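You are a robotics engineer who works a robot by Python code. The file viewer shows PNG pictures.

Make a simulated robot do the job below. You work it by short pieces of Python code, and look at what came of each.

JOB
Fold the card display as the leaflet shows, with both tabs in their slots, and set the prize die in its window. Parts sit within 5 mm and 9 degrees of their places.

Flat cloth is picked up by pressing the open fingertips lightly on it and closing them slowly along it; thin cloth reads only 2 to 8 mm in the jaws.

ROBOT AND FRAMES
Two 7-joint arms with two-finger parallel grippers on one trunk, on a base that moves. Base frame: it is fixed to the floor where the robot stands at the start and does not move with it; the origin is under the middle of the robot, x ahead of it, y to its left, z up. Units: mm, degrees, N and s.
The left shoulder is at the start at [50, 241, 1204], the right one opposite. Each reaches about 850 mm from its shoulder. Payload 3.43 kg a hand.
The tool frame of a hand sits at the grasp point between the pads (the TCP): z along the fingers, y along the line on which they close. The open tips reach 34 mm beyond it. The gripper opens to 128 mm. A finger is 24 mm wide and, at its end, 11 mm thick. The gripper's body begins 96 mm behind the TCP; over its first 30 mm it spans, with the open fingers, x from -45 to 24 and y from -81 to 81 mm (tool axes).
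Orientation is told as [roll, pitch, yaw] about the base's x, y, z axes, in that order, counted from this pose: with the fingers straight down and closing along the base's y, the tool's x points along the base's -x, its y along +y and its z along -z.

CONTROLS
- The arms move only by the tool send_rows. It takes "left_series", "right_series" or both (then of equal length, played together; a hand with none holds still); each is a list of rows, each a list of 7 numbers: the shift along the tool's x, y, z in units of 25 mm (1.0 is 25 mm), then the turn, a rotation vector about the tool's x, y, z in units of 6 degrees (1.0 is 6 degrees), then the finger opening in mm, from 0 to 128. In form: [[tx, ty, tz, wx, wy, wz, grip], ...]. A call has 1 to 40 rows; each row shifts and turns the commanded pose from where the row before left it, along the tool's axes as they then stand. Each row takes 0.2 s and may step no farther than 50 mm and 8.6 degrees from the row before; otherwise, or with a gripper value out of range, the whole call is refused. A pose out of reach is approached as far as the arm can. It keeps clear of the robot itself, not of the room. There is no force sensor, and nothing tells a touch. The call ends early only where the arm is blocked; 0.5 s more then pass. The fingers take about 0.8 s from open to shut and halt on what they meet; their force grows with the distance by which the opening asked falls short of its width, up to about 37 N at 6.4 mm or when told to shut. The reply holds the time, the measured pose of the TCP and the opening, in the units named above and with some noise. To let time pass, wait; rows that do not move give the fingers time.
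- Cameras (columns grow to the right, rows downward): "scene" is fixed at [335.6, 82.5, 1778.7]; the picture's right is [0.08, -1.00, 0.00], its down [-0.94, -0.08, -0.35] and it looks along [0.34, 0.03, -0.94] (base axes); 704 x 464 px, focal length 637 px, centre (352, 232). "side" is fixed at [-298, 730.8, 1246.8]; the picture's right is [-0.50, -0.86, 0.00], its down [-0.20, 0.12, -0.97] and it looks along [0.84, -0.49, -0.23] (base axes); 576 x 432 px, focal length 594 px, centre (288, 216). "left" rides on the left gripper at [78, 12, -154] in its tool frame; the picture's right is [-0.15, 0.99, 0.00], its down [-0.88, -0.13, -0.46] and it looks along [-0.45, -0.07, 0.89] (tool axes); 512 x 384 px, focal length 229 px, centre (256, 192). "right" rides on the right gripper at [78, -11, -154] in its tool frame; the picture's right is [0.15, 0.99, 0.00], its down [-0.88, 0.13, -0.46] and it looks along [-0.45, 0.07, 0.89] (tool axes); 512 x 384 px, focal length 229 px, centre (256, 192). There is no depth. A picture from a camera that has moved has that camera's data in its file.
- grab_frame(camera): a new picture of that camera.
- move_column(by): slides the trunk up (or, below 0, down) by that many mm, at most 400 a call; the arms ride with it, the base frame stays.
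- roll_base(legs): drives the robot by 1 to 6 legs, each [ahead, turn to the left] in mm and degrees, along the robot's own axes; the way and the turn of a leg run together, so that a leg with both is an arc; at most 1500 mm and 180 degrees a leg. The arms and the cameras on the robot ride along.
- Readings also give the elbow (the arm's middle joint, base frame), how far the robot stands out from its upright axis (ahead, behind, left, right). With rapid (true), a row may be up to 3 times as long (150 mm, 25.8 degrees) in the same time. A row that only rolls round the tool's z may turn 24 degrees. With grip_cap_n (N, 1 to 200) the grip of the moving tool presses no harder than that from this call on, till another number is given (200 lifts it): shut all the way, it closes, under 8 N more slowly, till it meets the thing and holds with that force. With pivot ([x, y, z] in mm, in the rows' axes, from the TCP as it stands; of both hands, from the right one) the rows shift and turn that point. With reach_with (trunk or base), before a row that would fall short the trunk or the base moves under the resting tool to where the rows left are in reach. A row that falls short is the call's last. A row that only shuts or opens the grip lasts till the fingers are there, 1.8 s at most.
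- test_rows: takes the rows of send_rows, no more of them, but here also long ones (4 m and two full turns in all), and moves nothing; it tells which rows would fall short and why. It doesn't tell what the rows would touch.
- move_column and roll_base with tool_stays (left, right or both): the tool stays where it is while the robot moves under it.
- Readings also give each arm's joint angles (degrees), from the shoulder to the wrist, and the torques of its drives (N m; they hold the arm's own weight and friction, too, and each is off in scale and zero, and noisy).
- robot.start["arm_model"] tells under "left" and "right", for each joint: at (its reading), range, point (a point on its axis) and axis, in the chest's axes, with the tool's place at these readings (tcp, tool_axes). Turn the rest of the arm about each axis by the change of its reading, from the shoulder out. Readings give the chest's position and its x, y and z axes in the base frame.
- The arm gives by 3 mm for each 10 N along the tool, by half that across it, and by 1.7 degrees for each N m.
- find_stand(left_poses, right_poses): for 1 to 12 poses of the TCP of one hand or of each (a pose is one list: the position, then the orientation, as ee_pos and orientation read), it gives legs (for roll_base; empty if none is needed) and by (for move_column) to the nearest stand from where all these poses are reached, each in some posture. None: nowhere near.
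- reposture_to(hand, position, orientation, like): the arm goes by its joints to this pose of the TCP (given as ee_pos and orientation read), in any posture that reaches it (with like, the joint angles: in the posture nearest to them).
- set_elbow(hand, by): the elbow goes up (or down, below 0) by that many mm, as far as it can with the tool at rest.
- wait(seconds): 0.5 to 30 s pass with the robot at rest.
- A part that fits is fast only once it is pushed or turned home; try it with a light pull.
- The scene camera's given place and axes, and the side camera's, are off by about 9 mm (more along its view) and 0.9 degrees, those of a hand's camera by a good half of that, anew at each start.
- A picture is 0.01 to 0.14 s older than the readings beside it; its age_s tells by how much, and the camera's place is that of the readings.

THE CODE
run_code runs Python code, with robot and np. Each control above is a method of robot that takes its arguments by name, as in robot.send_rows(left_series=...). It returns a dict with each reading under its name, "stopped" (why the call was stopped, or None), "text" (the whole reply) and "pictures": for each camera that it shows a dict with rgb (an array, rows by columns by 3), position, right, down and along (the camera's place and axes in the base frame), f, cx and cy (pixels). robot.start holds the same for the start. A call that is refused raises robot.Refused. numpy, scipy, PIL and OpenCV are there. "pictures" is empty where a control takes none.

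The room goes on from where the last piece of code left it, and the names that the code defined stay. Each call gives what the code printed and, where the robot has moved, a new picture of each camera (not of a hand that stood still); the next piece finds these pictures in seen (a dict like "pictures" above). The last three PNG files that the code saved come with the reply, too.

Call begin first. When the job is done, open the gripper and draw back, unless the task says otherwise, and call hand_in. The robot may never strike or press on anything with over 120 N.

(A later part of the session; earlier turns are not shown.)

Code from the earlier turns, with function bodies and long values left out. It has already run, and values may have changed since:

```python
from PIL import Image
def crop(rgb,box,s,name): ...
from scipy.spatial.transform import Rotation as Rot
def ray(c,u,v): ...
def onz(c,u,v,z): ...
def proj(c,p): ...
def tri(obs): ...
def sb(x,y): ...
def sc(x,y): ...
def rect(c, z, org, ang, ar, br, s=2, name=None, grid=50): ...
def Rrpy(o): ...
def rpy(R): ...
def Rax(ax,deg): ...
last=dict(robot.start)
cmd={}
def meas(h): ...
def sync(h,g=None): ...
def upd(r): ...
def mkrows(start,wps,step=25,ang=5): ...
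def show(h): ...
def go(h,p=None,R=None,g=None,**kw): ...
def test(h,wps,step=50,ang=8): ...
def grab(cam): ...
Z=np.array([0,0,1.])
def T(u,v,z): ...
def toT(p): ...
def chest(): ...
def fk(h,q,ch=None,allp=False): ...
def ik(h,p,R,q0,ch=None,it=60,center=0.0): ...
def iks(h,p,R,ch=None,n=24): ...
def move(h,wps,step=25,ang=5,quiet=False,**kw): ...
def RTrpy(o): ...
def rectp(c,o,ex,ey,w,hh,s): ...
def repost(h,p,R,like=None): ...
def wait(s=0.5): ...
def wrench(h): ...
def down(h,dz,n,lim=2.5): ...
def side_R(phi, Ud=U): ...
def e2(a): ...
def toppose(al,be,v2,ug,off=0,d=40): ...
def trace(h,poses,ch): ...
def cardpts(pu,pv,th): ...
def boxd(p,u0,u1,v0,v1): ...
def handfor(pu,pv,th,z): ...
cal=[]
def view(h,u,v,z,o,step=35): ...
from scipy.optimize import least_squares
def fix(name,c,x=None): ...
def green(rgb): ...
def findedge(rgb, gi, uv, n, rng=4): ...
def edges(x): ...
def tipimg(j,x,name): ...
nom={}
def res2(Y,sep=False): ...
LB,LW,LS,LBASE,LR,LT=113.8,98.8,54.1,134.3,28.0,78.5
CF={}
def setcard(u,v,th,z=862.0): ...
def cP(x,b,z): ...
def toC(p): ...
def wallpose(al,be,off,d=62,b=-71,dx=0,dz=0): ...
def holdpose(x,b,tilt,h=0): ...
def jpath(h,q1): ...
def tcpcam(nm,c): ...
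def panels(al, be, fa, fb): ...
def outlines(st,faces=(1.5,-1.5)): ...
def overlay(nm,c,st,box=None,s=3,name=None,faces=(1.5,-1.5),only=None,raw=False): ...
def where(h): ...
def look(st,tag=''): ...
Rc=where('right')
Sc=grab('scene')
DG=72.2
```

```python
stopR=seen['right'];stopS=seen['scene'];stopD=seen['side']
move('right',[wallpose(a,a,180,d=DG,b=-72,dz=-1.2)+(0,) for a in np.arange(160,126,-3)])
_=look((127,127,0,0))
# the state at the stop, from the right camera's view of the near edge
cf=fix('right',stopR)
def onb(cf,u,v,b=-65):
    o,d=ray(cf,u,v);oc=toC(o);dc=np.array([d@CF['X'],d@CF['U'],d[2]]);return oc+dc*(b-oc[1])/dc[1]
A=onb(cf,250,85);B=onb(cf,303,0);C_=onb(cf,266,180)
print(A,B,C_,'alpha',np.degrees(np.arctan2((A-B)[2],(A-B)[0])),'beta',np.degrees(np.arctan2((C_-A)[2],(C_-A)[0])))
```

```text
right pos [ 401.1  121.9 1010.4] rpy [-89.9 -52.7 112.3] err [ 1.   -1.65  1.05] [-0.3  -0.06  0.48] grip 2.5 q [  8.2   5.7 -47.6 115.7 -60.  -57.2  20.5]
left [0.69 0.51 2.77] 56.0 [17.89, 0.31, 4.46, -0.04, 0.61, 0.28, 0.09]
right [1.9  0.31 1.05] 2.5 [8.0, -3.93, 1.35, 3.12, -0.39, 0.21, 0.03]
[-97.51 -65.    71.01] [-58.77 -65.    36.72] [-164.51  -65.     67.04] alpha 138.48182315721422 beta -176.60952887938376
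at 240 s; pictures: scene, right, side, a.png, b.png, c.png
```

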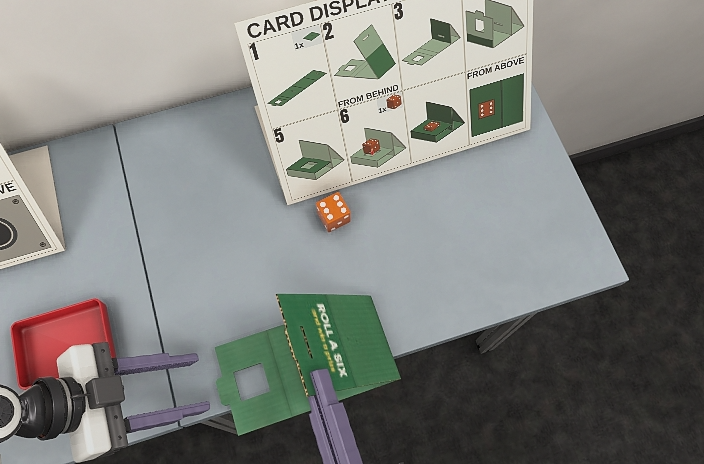

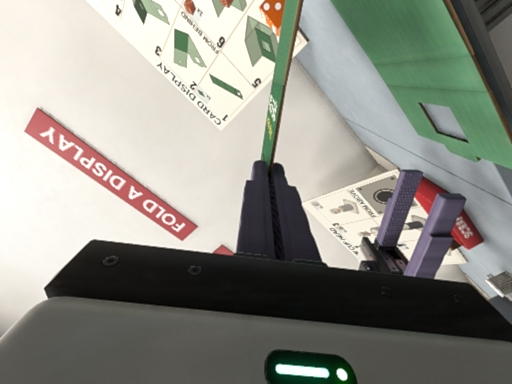

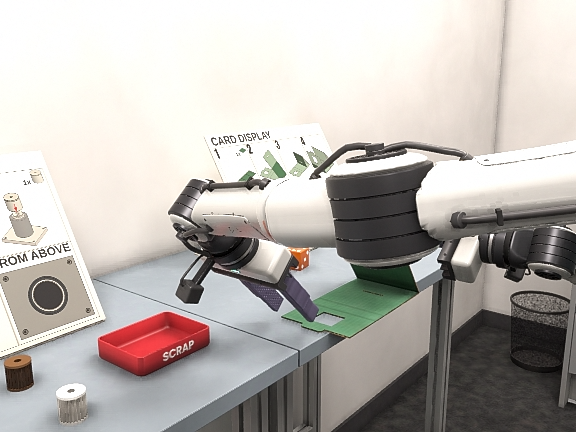

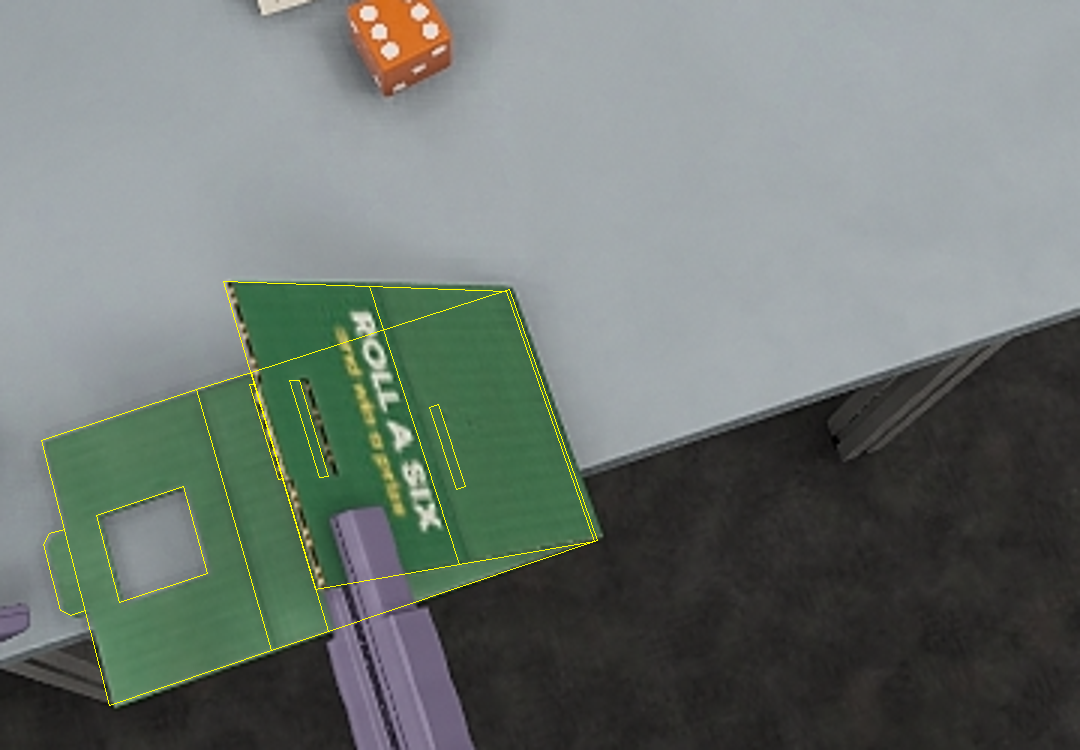

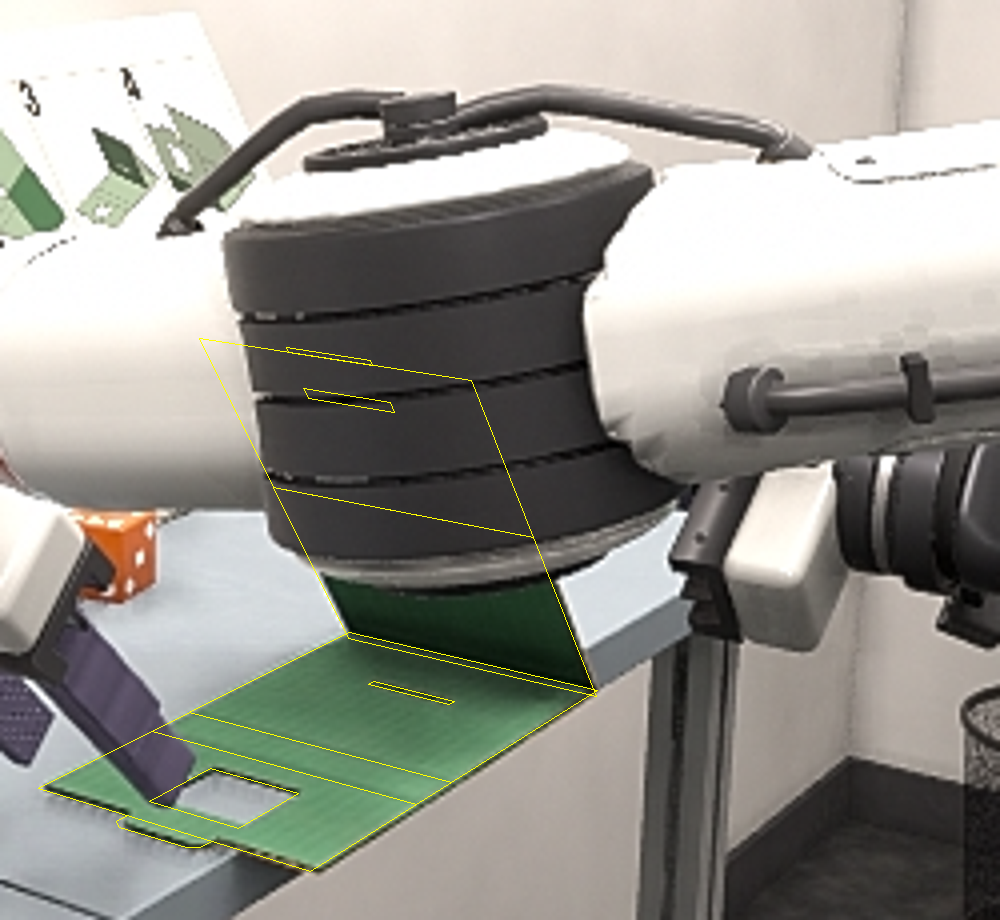

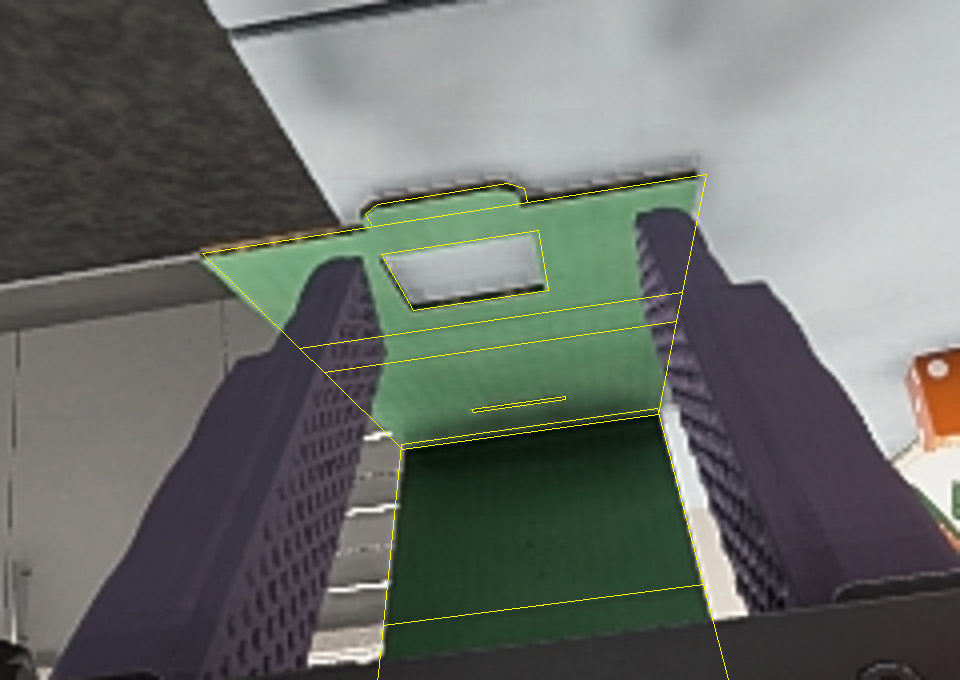

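```python
def fitbase(views,segs,x0=None,verbose=True):
    # segs: list of (x0,b0,x1,b1,z,nx,nb): edges of flat, green top faces in the card frame
    x=np.array(CF['par'][:3] if x0 is None else x0,float)
    E=np.array([(a+(c-a)*t,b+(d-b)*t,z,nx,nb) for a,b,c,d,z,nx,nb in segs for t in np.linspace(0,1,max(3,int(np.hypot(c-a,d-b)/4)))])
    def P_(x):
        Xc=T(*e2(x[2]-90),0);Uc=T(*e2(x[2]),0)
        return T(x[0],x[1],862.0)+E[:,:1]*Xc+E[:,1:2]*Uc+E[:,2:3]*Z,E[:,3:4]*Xc+E[:,4:5]*Uc
    for rng in(5,3,2):
        pts,nr=P_(x);ob=[]
        for nm,c in views:
            cf=fix(nm,c);gi=green(c['rgb'])
            uv=proj(cf,pts);tg=proj(cf,pts+np.cross(nr,Z))-uv;nn=proj(cf,pts+nr)-uv
            n=np.stack([tg[:,1],-tg[:,0]],1);n/=np.linalg.norm(n,axis=1)[:,None];n*=np.sign((n*nn).sum(1))[:,None]
            o=[(i,findedge(c['rgb'],gi,uv[i],n[i],rng)) for i in range(len(pts))];o=[(i,t) for i,t in o if t is not None]
            idx=np.array([i for i,t in o],int);tt=np.array([t for i,t in o])
            if len(idx):ob.append((cf,idx,uv[idx]+tt[:,None]*n[idx],n[idx]))
        f=lambda x:np.concatenate([((proj(cf,P_(x)[0][idx])-m)*n).sum(1) for cf,idx,m,n in ob])
        s=least_squares(f,x,loss='soft_l1',f_scale=0.3);x=s.x
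    if verbose:print('fit',x,'was',np.array(CF['par'][:3]),'n',len(s.fun),'rms %.2f'%np.sqrt((s.fun**2).mean()))
    return x
xe=-240.8
FRONT=[(xe+4,65,-130,65,1.5,0,1),(xe+4,-65,-100,-65,1.5,0,-1),(xe,26,xe,61,1.5,-1,0),(xe,-26,xe,-61,1.5,-1,0),(xe-11,-12,xe-11,12,1.5,-1,0),
       (xe+16.5,-16,xe+16.5,16,1.5,1,0),(xe+59.5,-16,xe+59.5,16,1.5,-1,0),(xe+22,21.5,xe+54,21.5,1.5,0,-1),(xe+22,-21.5,xe+54,-21.5,1.5,0,1)]
fitbase([('scene',cal[12][1])],FRONT)
move('right',[wallpose(a,a,180,d=DG,b=-72,dz=-1.5)+(0,) for a in np.arange(124,111,-3)])
wait(0.5);Sc=grab('scene');Dc=grab('side')
x=fitbase([('scene',Sc),('side',Dc)],FRONT)
Rc=where('right')
overlay('right',Rc,(112,112,0,0),(200,0,340,230),4,'a.png',raw=True)
```

```text
fit [ 487.37 -152.46   -0.73] was [ 487.49 -152.51   -0.7 ] n 114 rms 0.10
right pos [ 417.9   83.2 1034.4] rpy [-90.7 -67.8 112.7] err [ 2.03 -1.14  1.44] [-0.09 -0.32  0.15] grip 2.5 q [  5.8   8.6 -40.9 123.5 -52.7 -55.   28.2]
fit [ 487.9  -154.5    -0.78] was [ 487.49 -152.51   -0.7 ] n 204 rms 0.39
right card frame: cmd [-69.68 -72.   170.96] read [-67.81 -70.67 172.4 ] cam [-66.73 -69.77 174.19] rot err cam [ 0.24 -0.23  0.02]
at 242 s; pictures: scene, right, side, a.png
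```

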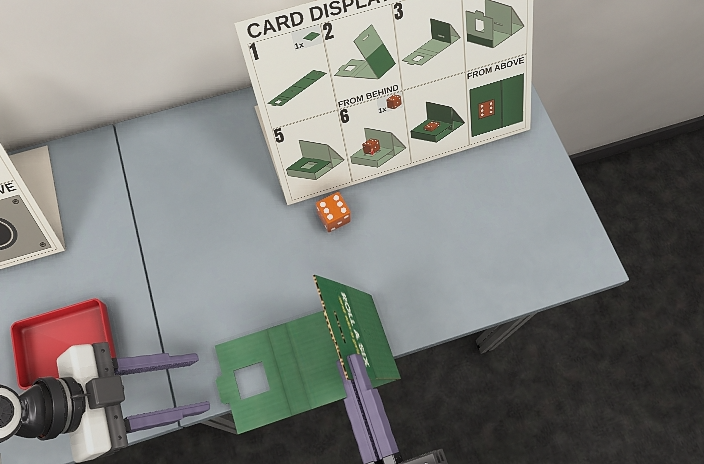

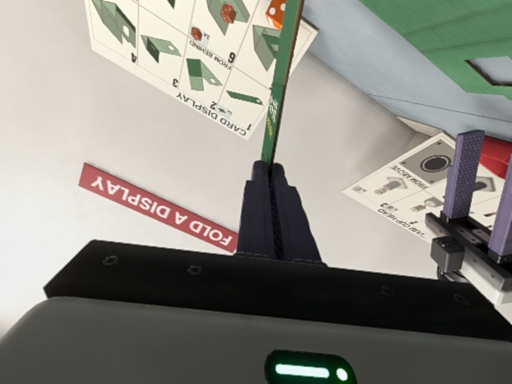

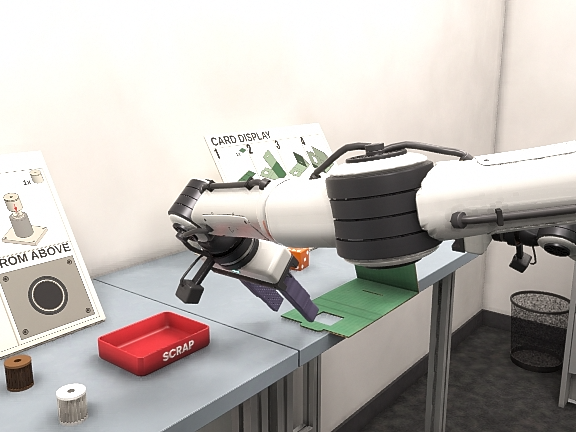

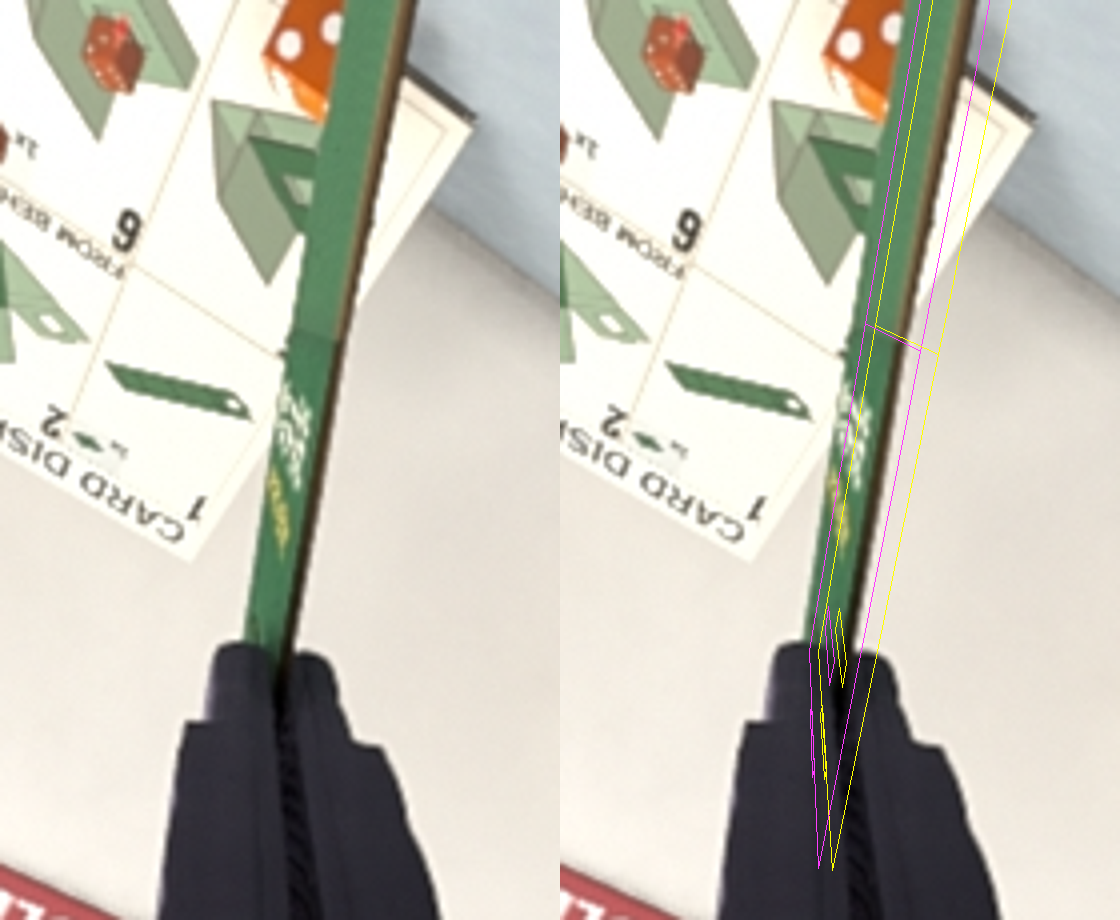

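```python
setcard(*x)
go('left',*holdpose(-150,14,45,16),step=20,quiet=True)
go('left',*holdpose(-116,14,45,4),step=10,quiet=True)
go('left',*holdpose(-116,14,45,-5),step=2)
BG=-72.4
def wp_(al,be,dx=-1.8,dz=-1.3,g=0): return wallpose(al,be,180,d=DG,b=BG,dx=dx,dz=dz)+(g,)
move('right',[wp_(a,a) for a in (109,106,103,100)])
move('right',[wp_(100,b) for b in np.arange(104,181,4)])
_=look((100,180,0,0))
```

```text
left pos [474.1 172.8 896. ] rpy [  0.5 -45.3 -68.8] err [0.2  0.61 4.97] [-0.15 -0.44 -0.27] grip 56.1 q [ 76.6  11.4 -91.1  43.2 128.4 -59.2 -76.2]
right pos [ 431.   46. 1045.] rpy [-92.  -80.1 113.6] err [ 1.07 -3.6   1.13] [ 0.23 -0.28 -0.19] grip 2.5 q [  2.8  10.9 -34.  128.3 -46.  -52.   35.4]
right pos [410.8 101.4 974.1] rpy [-90.1   0.1 111.8] err [ 3.06 -3.59  1.33] [-0.06 -0.13 -0.02] grip 2.5 q [ 15.3  17.5 -57.2 113.  -59.5 -64.7 -17.1]
left [ 0.24 -0.2   4.67] 56.2 [15.62, 0.06, 2.38, -0.82, -0.37, 0.53, 0.03]
right [4.56 1.47 1.33] 2.5 [8.45, -0.66, 2.41, 3.33, -0.72, -0.14, -0.08]
at 253 s; pictures: scene, right, left, side, a.png, b.png, c.png
```

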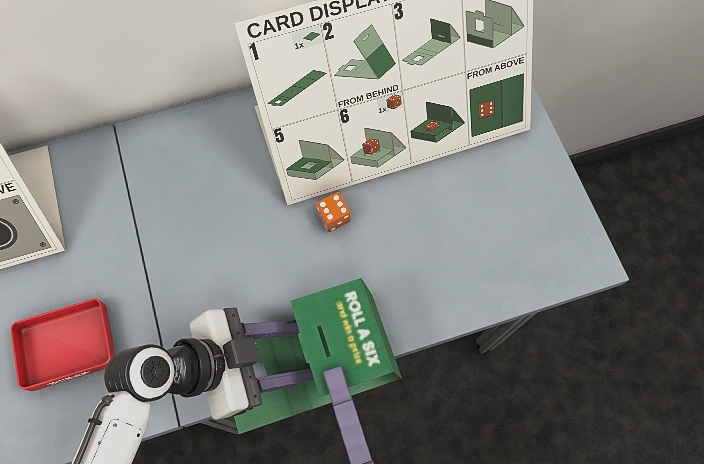

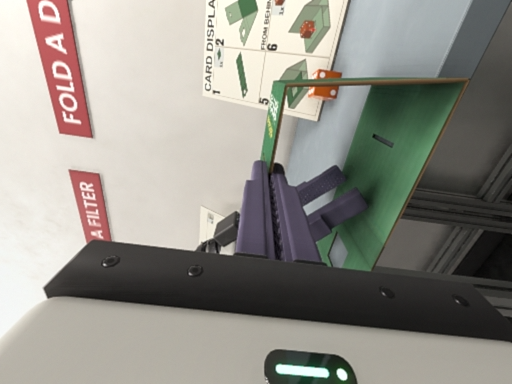

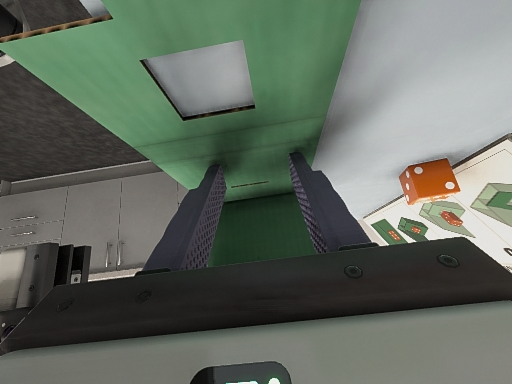

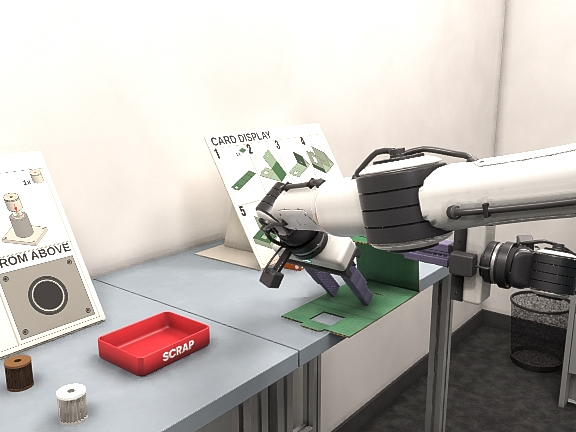

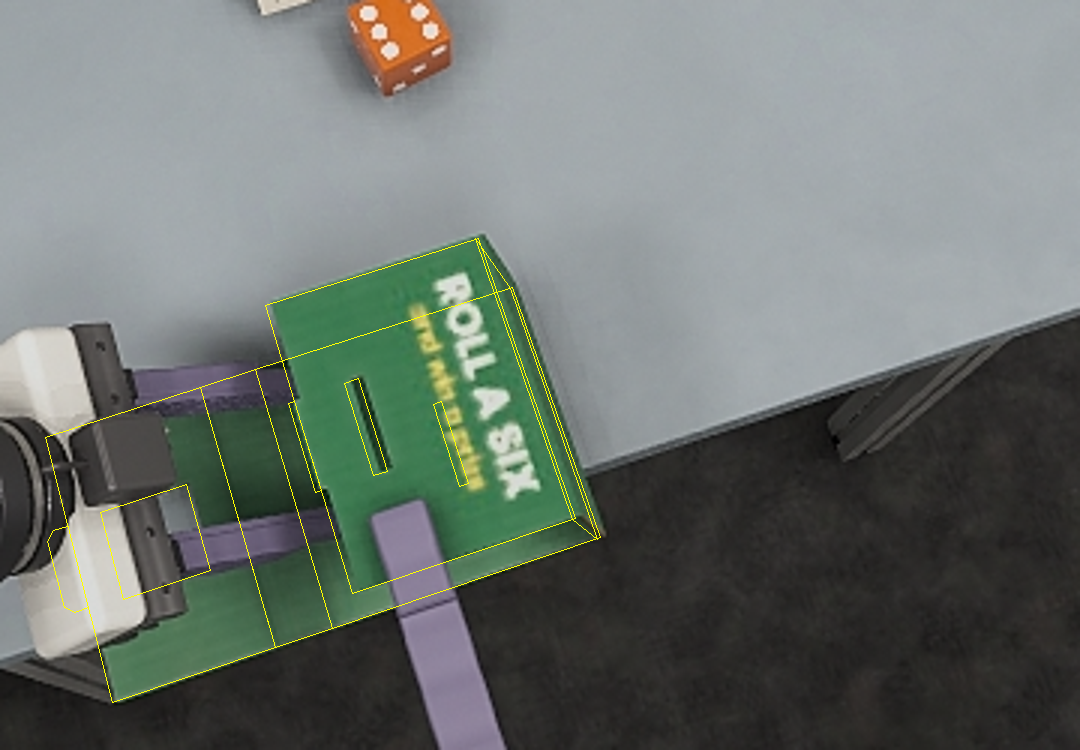

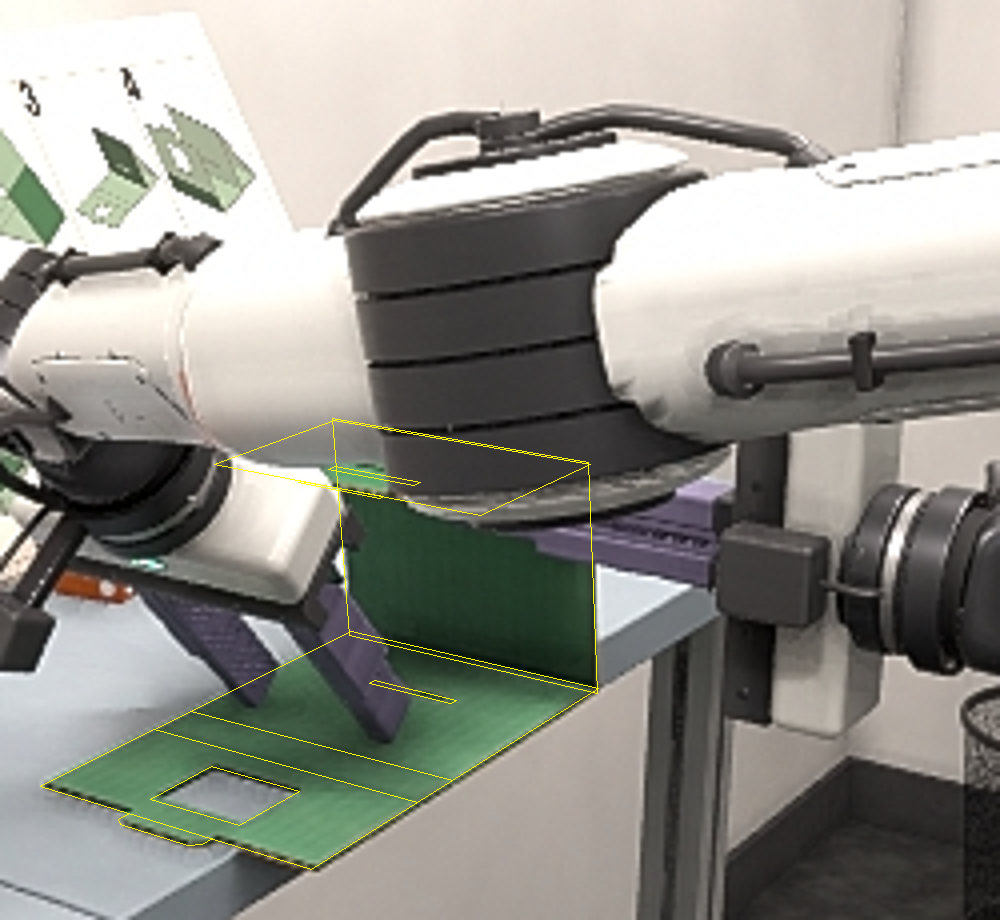

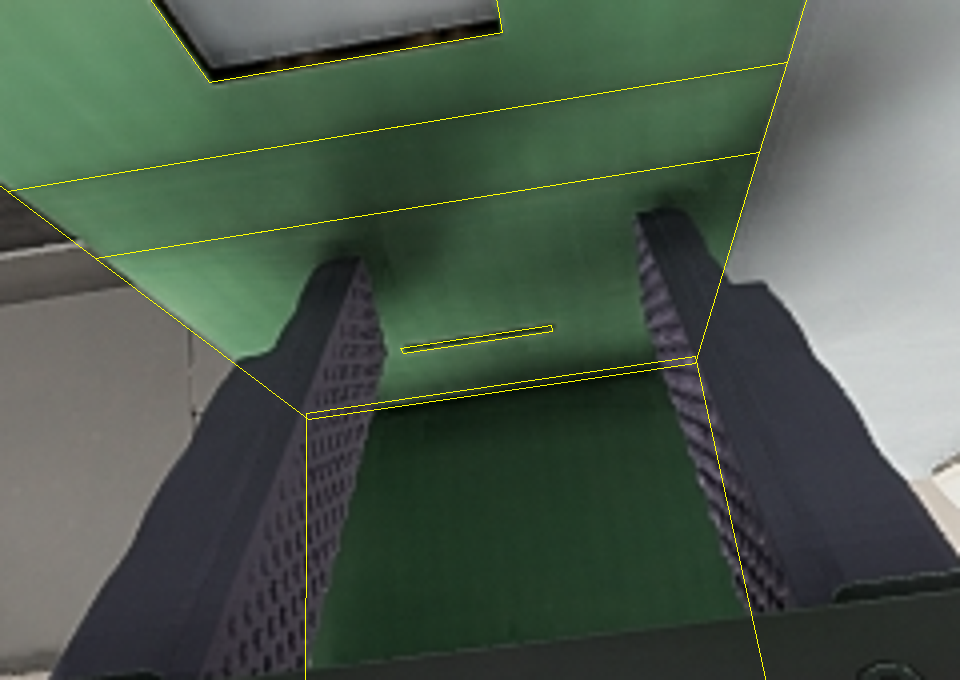

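```python
w=[wp_(100,b,dx=-2.5) for b in np.arange(184,237,4)]
w+=[wp_(a,b,dx=-2.5,dz=-1.0) for a,b in[(101,240),(102,244),(103.5,248),(105,252),(106.5,255),(108,258),(109.5,260.5),(110.5,262)]]
move('right',w)
Sc,Dc,Lc=look((110.5,262,0,0))
Rc=where('right')
overlay('right',Rc,(110.5,262,0,0),(180,60,380,260),3.5,'a.png',raw=True,only=('base','wall','back'))
overlay('left',Lc,(110.5,262,0,0),(210,160,310,230),7,'c.png',raw=True,faces=(-1.5,),only=('wall',))
```

```text
right pos [424.6  65.  896.5] rpy [-91.9  82.1 110. ] err [ 1.48 -1.59  0.4 ] [ 0.   -0.28  0.06] grip 2.5 q [ 21.5  28.7 -70.9 104.4 -62.5 -69.  -76.5]
left [ 0.46 -1.8   3.37] 56.4 [15.91, 0.87, 2.28, -1.14, -0.46, 0.67, 0.05]
right [1.94 0.82 0.5 ] 2.5 [11.04, 1.17, 4.33, 3.73, -1.46, -0.13, -0.11]
right card frame: cmd [-52.4 -72.4  34.1] read [-50.47 -71.58  34.6 ] cam [-48.02 -72.02  36.65] rot err cam [ 0.36 -0.13 -0.06]
at 258 s; pictures: scene, right, side, b.png, a.png, c.png
```

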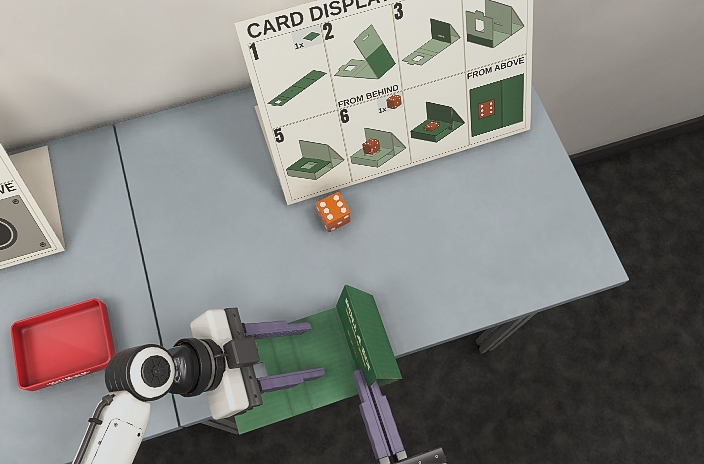

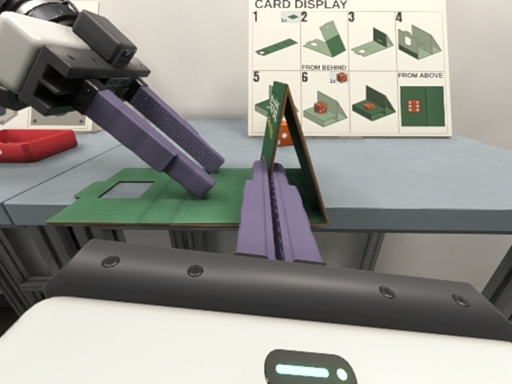

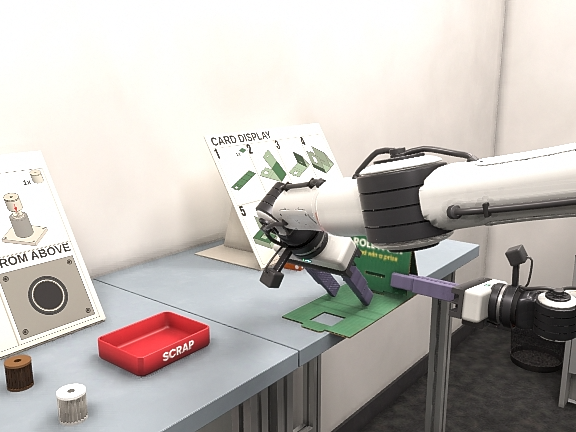

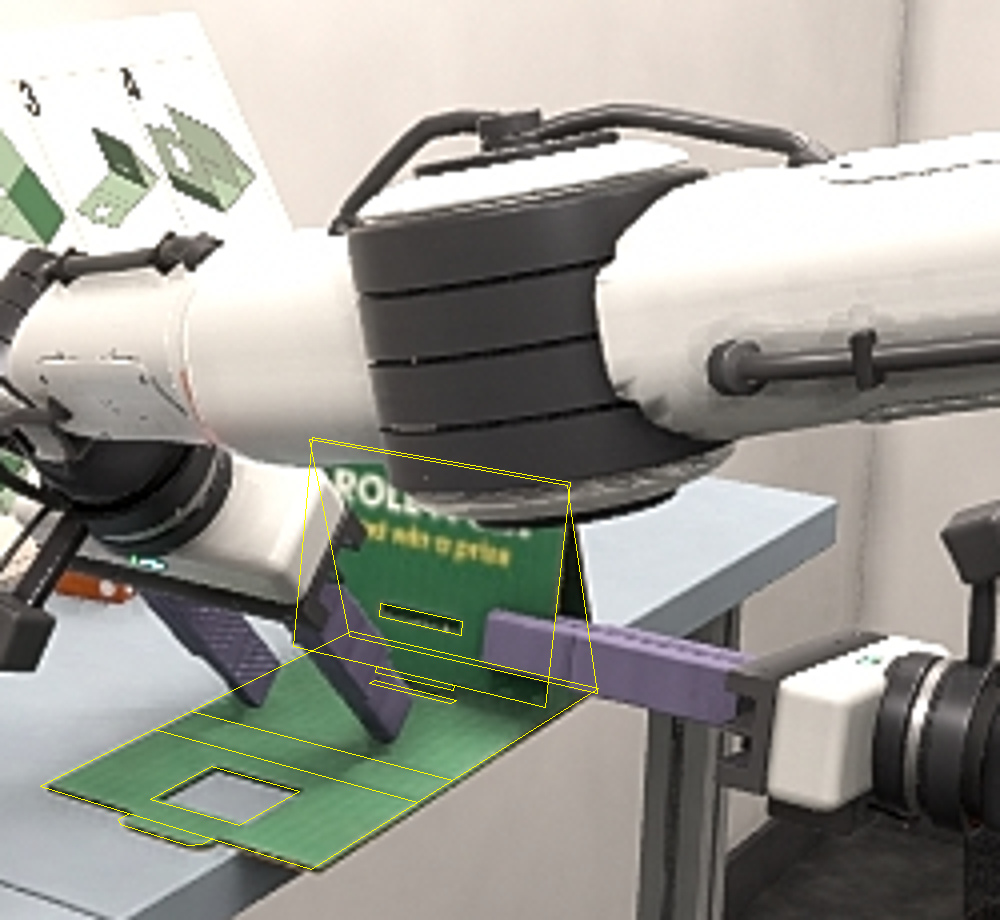

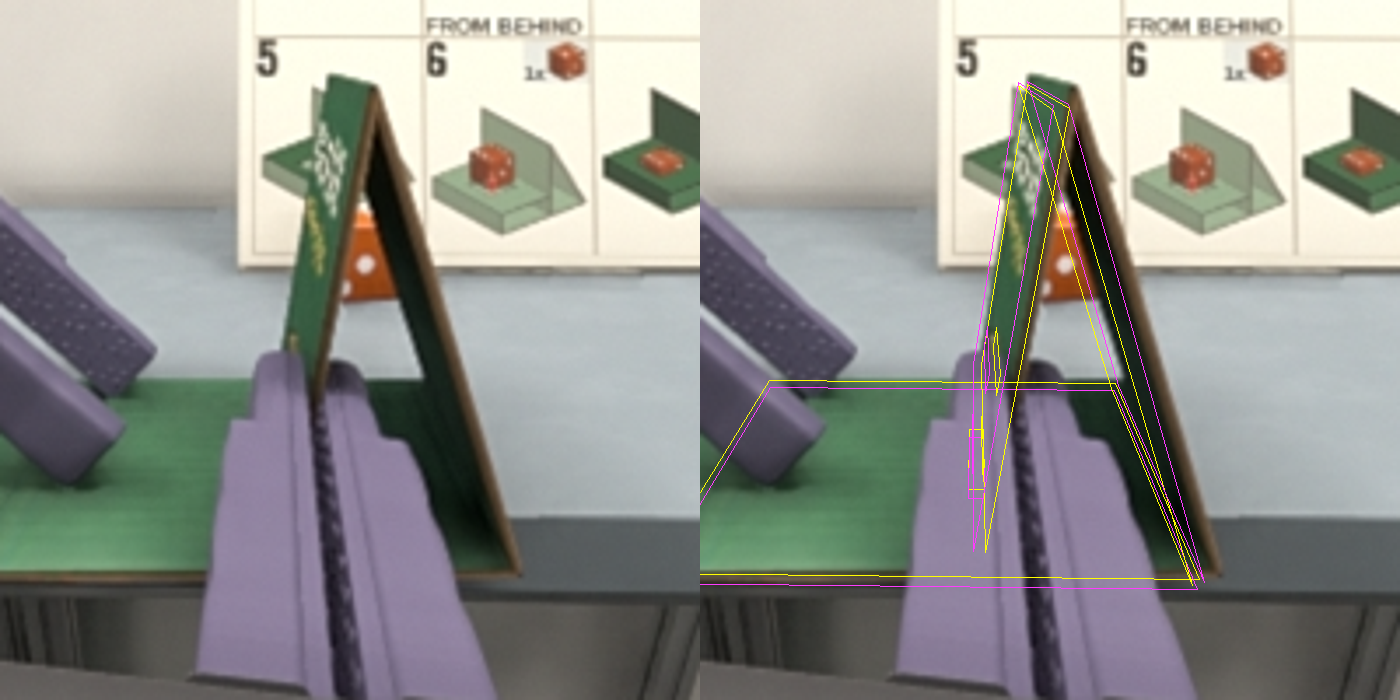

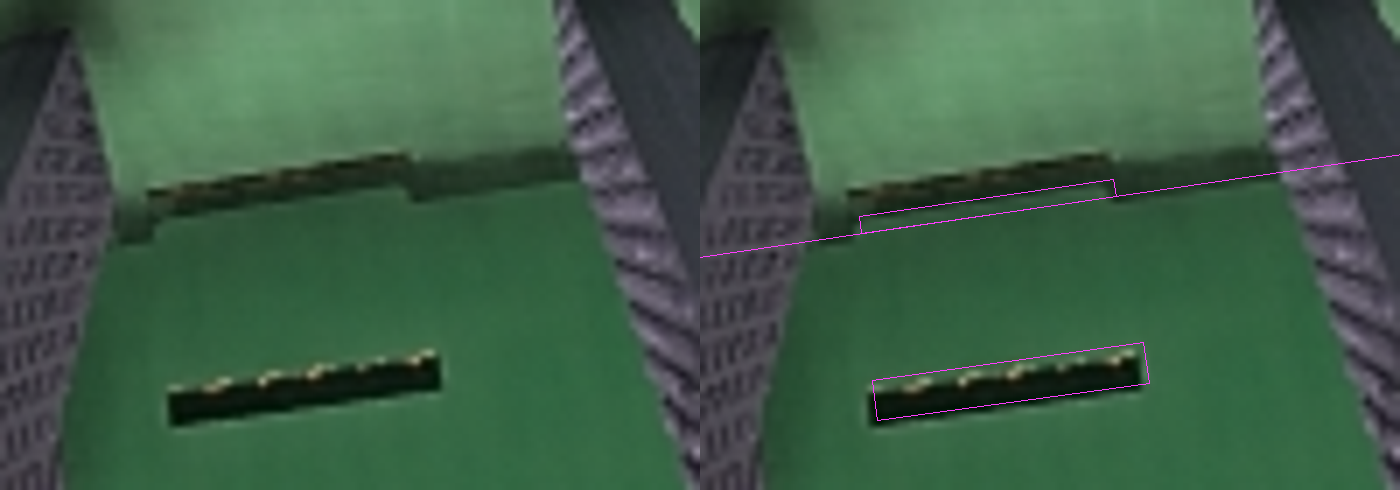

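```python
NR=fix('right',nom['right']);NL=fix('left',nom['left'])
def ontool(N,u,v,z):
    o,d=ray(N,u,v);return o+d*(z-o[2])/d[2]
def ab(xt,zt):
    f=lambda q:LB*e2(q[0])+(LW+2.7)*e2(q[1])-[xt,zt]
    return least_squares(f,[112,265]).x
crop(Rc['rgb'],(250,70,340,235),6,'a.png')
c2=ontool(NR,180+519/3.5,60+576/3.5,6.8);c1=ontool(NR,180+374/3.5,60+92/3.5,6.8);fr=ontool(NR,49,222,6.8)
print(c2,c1,fr,np.linalg.norm(c1-c2),np.linalg.norm(fr-c2))
ex=(c2-fr)/np.linalg.norm(c2-fr);ez=np.cross([0,0,1],ex);ez*=np.sign(ez[0])
tip=np.array([-(LW+2.7-DG),0,6.8]);print('tab tip from crease 2',(tip-c2)@ex,(tip-c2)@ez,'apex',(c1-c2)@ex,(c1-c2)@ez)
print('model',LB*e2(110.5)+(LW+2.7)*e2(262),LB*e2(110.5))
```

```text
[-26.67  56.85   6.8 ] [73.2   0.27  6.8 ] [ -59.79 -180.02    6.8 ] 114.78525691244339 239.17103604955435
tab tip from crease 2 -56.66168140615465 5.270667106930857 apex -42.20552518261438 106.74431529835833
model [-53.98   6.08] [-39.85 106.59]
at 258 s; pictures: a.png
```

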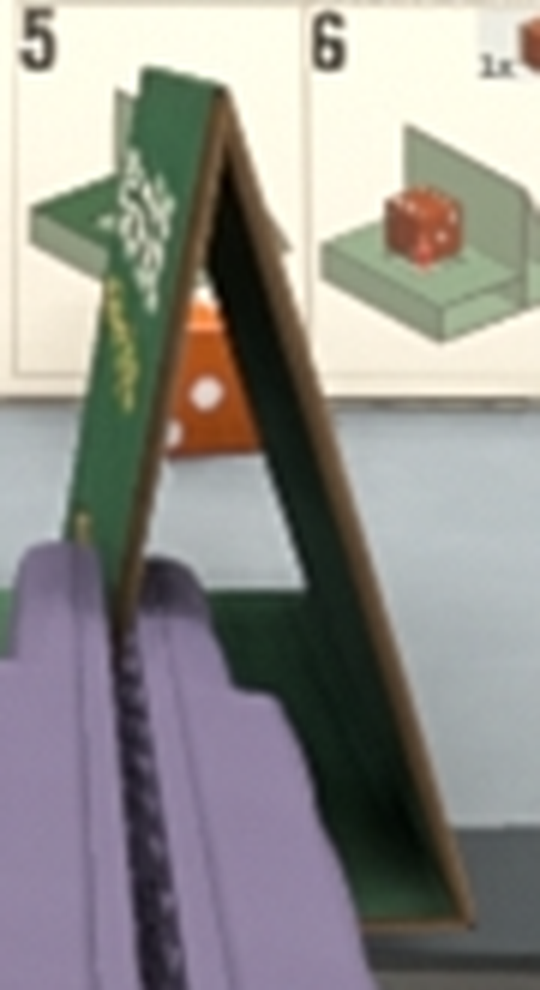

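```python
def tabto(xt,zt,n=2):
    global tabnow
    w=[]
    for i in range(1,n+1):
        q=np.array(tabnow)+(np.array([xt,zt])-tabnow)*i/n
        w.append(wp_(*ab(*q),dx=-2.5,dz=-1.0))
    move('right',w,quiet=True);tabnow=(xt,zt);wait(0.6)
    print('tab',tabnow,ab(xt,zt),'err',toC(meas('right')[0])-toC(cmd['right'][0]),np.degrees(Rot.from_matrix(meas('right')[1]@cmd['right'][1].T).as_rotvec())@np.column_stack([CF['X'],CF['U'],Z]),last['right_grip_width'],last['right_joint torques'])
    Lc=grab('left');Dc=grab('side')
    W=Image.new('RGB',(1330,350))
    W.paste(Image.fromarray(Lc['rgb']).crop((210,165,305,215)).resize((665,350),Image.BICUBIC),(0,0))
    W.paste(Image.fromarray(Dc['rgb']).crop((350,262,445,312)).resize((665,350),Image.BICUBIC),(665,0))
    return W
def stack(ims,name):
    W=Image.new('RGB',(max(i.width for i in ims),sum(i.height for i in ims)));y=0
    for i in ims:W.paste(i,(0,y));y+=i.height
    W.save(name)
tabnow=(-53.98,6.08)
stack([tabto(-52.8,4.0),tabto(-52.8,2.5),tabto(-52.8,1.0)],'a.png')
```

```text
tab (-52.8, 4.0) [112.56 264.84] err [3.13 0.45 2.42] [ 0.22 -0.07 -0.03] 2.5 [10.41, 0.1, 3.89, 3.5, -1.22, -0.07, -0.14]
tab (-52.8, 2.5) [114.18 266.51] err [ 3.31  0.93 -0.25] [ 0.24  0.1  -0.03] 2.5 [10.58, 0.32, 3.9, 3.58, -1.24, -0.11, -0.13]
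tab (-52.8, 1.0) [115.81 268.16] err [ 2.8   0.5  -0.08] [ 0.23  0.05 -0.03] 2.5 [10.22, 0.09, 3.46, 3.74, -1.31, -0.11, -0.14]
at 262 s; pictures: scene, right, side, a.png
```

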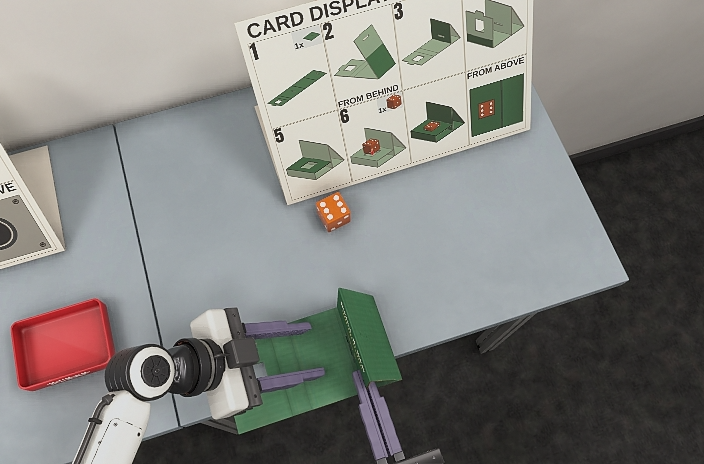

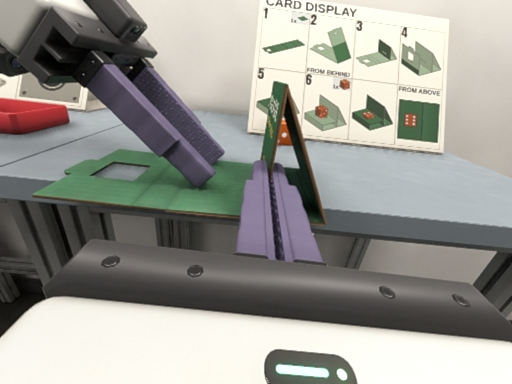

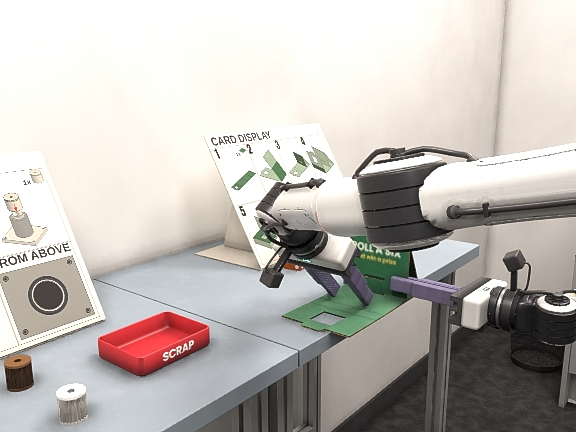

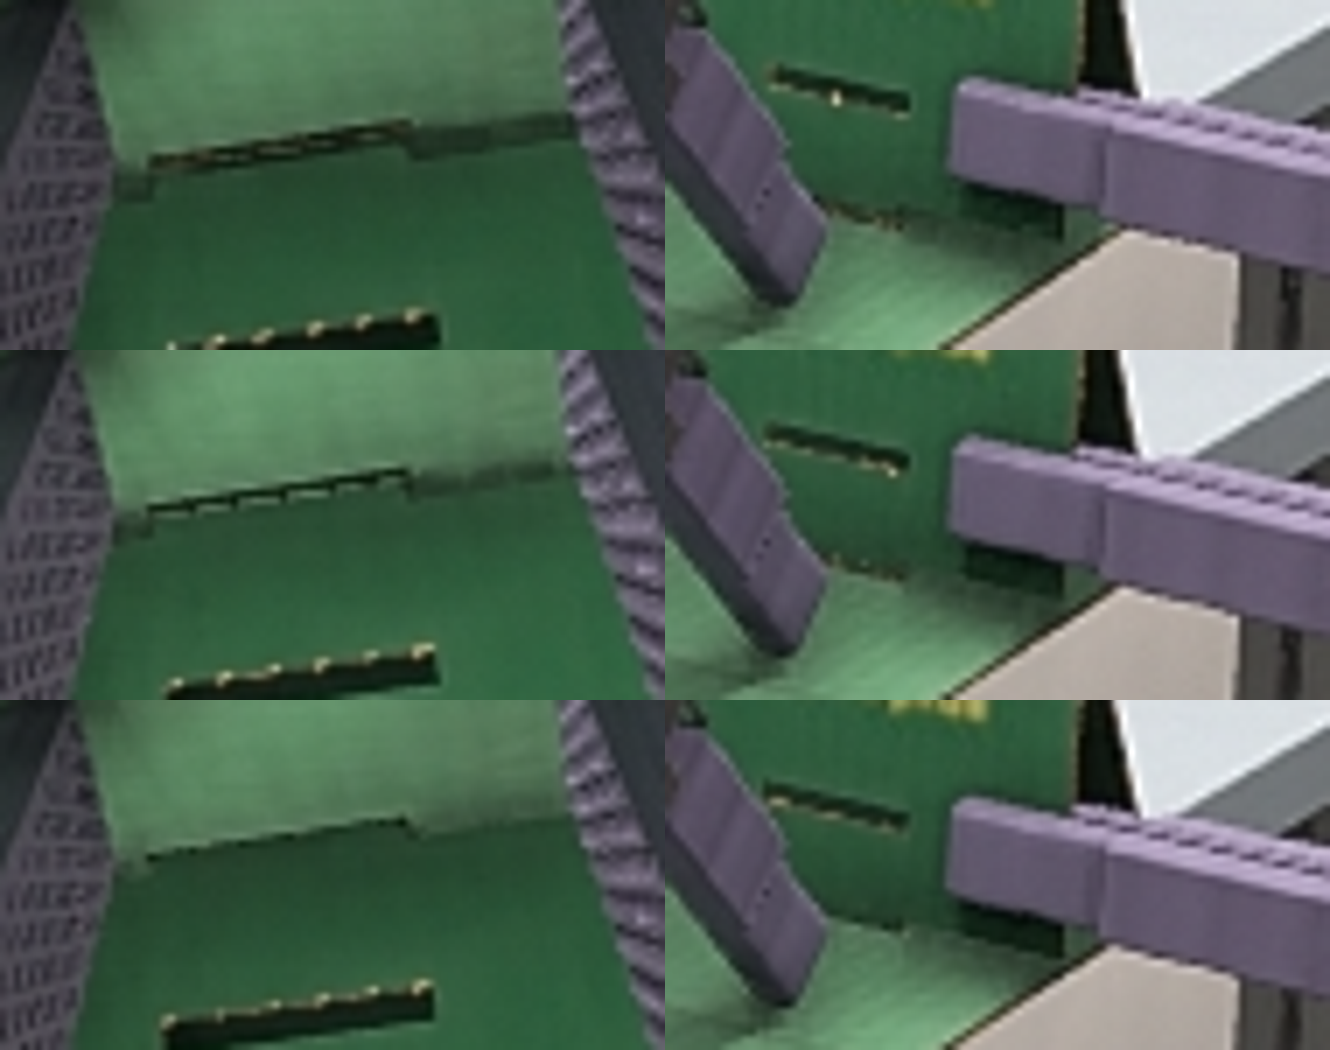

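```python
stack([tabto(-53.3,0.0,1),tabto(-53.3,-1.2,1),tabto(-53.3,-2.4,1)],'a.png')
```

```text
tab (-53.3, 0.0) [116.9  268.98] err [2.95 0.49 0.5 ] [ 0.23  0.06 -0.13] 2.5 [10.53, 0.01, 3.77, 3.47, -1.29, -0.08, -0.12]
tab (-53.3, -1.2) [118.19 270.26] err [ 4.04 -0.87  2.2 ] [ 0.27  0.14 -0.12] 2.5 [9.86, -0.64, 3.11, 3.29, -0.93, 0.21, -0.18]
tab (-53.3, -2.4) [119.48 271.53] err [ 4.37 -0.85  3.51] [ 0.25  0.35 -0.12] 2.5 [9.31, 1.76, 3.17, 2.78, -0.67, -0.09, -0.25]
at 265 s; pictures: scene, right, side, a.png
```

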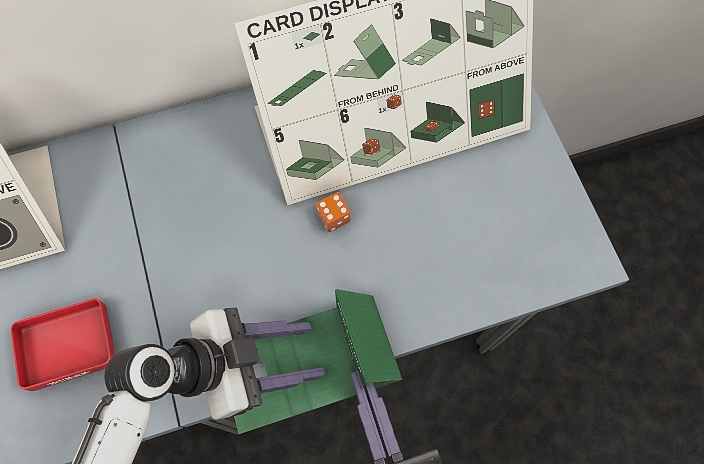

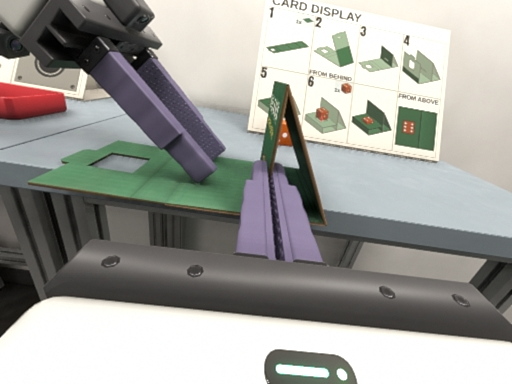

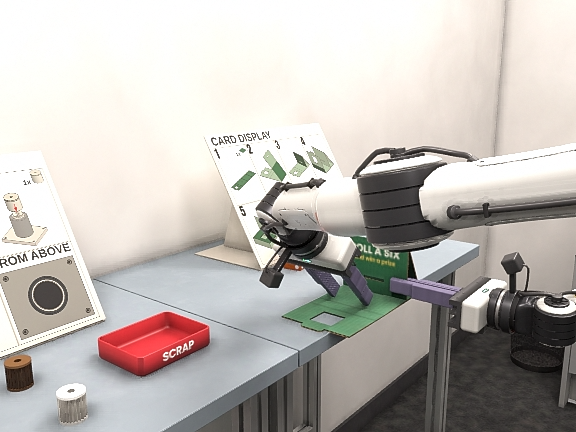

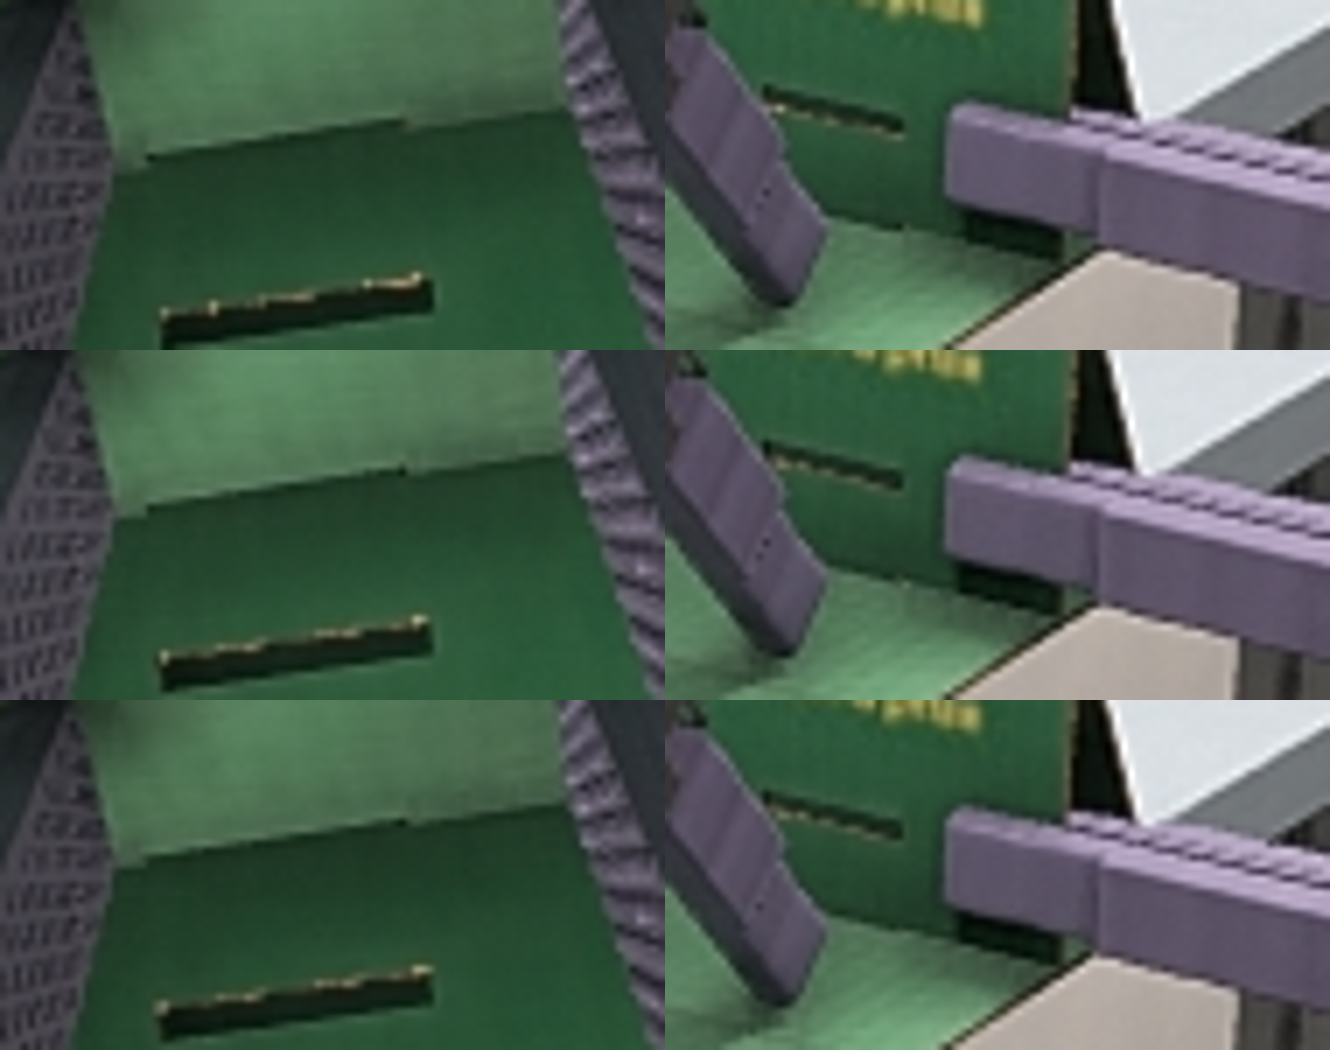

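```python
i0=tabto(-53.6,-1.3,1)
p,R=cmd['right'][:2]
move('right',[(p,R,g) for g in(4,8,12,14)],grip_cap_n=200);wait(1.5)
Lc=grab('left');Dc=grab('side');Rc=grab('right')
W=Image.new('RGB',(1330,350))
W.paste(Image.fromarray(Lc['rgb']).crop((210,165,305,215)).resize((665,350),Image.BICUBIC),(0,0))
W.paste(Image.fromarray(Dc['rgb']).crop((350,262,445,312)).resize((665,350),Image.BICUBIC),(665,0))
stack([i0,W],'a.png')
overlay('right',Rc,(118.3,270,0,0),(180,60,380,260),3.5,'b.png',raw=True,only=('base','wall','back'))
overlay('left',Lc,(118.3,270,0,0),(210,160,310,230),7,'c.png',raw=True,faces=(-1.5,),only=('wall',))
```

```text
tab (-53.6, -1.3) [118.3 270.2] err [ 3.99 -0.85  2.4 ] [ 0.15 -0.28 -0.32] 2.5 [11.84, 0.24, 4.26, 3.97, -1.4, -0.17, -0.12]
right pos [423.4  66.3 890.2] rpy [ 92.1  89.8 -66.3] err [ 1.69 -3.82  1.2 ] [ 0.   -0.01 -0.22] grip 11.6 q [ 23.   28.2 -73.3 103.1 -62.1 -70.6 -83.5]
at 269 s; pictures: scene, right, side, a.png, b.png, c.png
```

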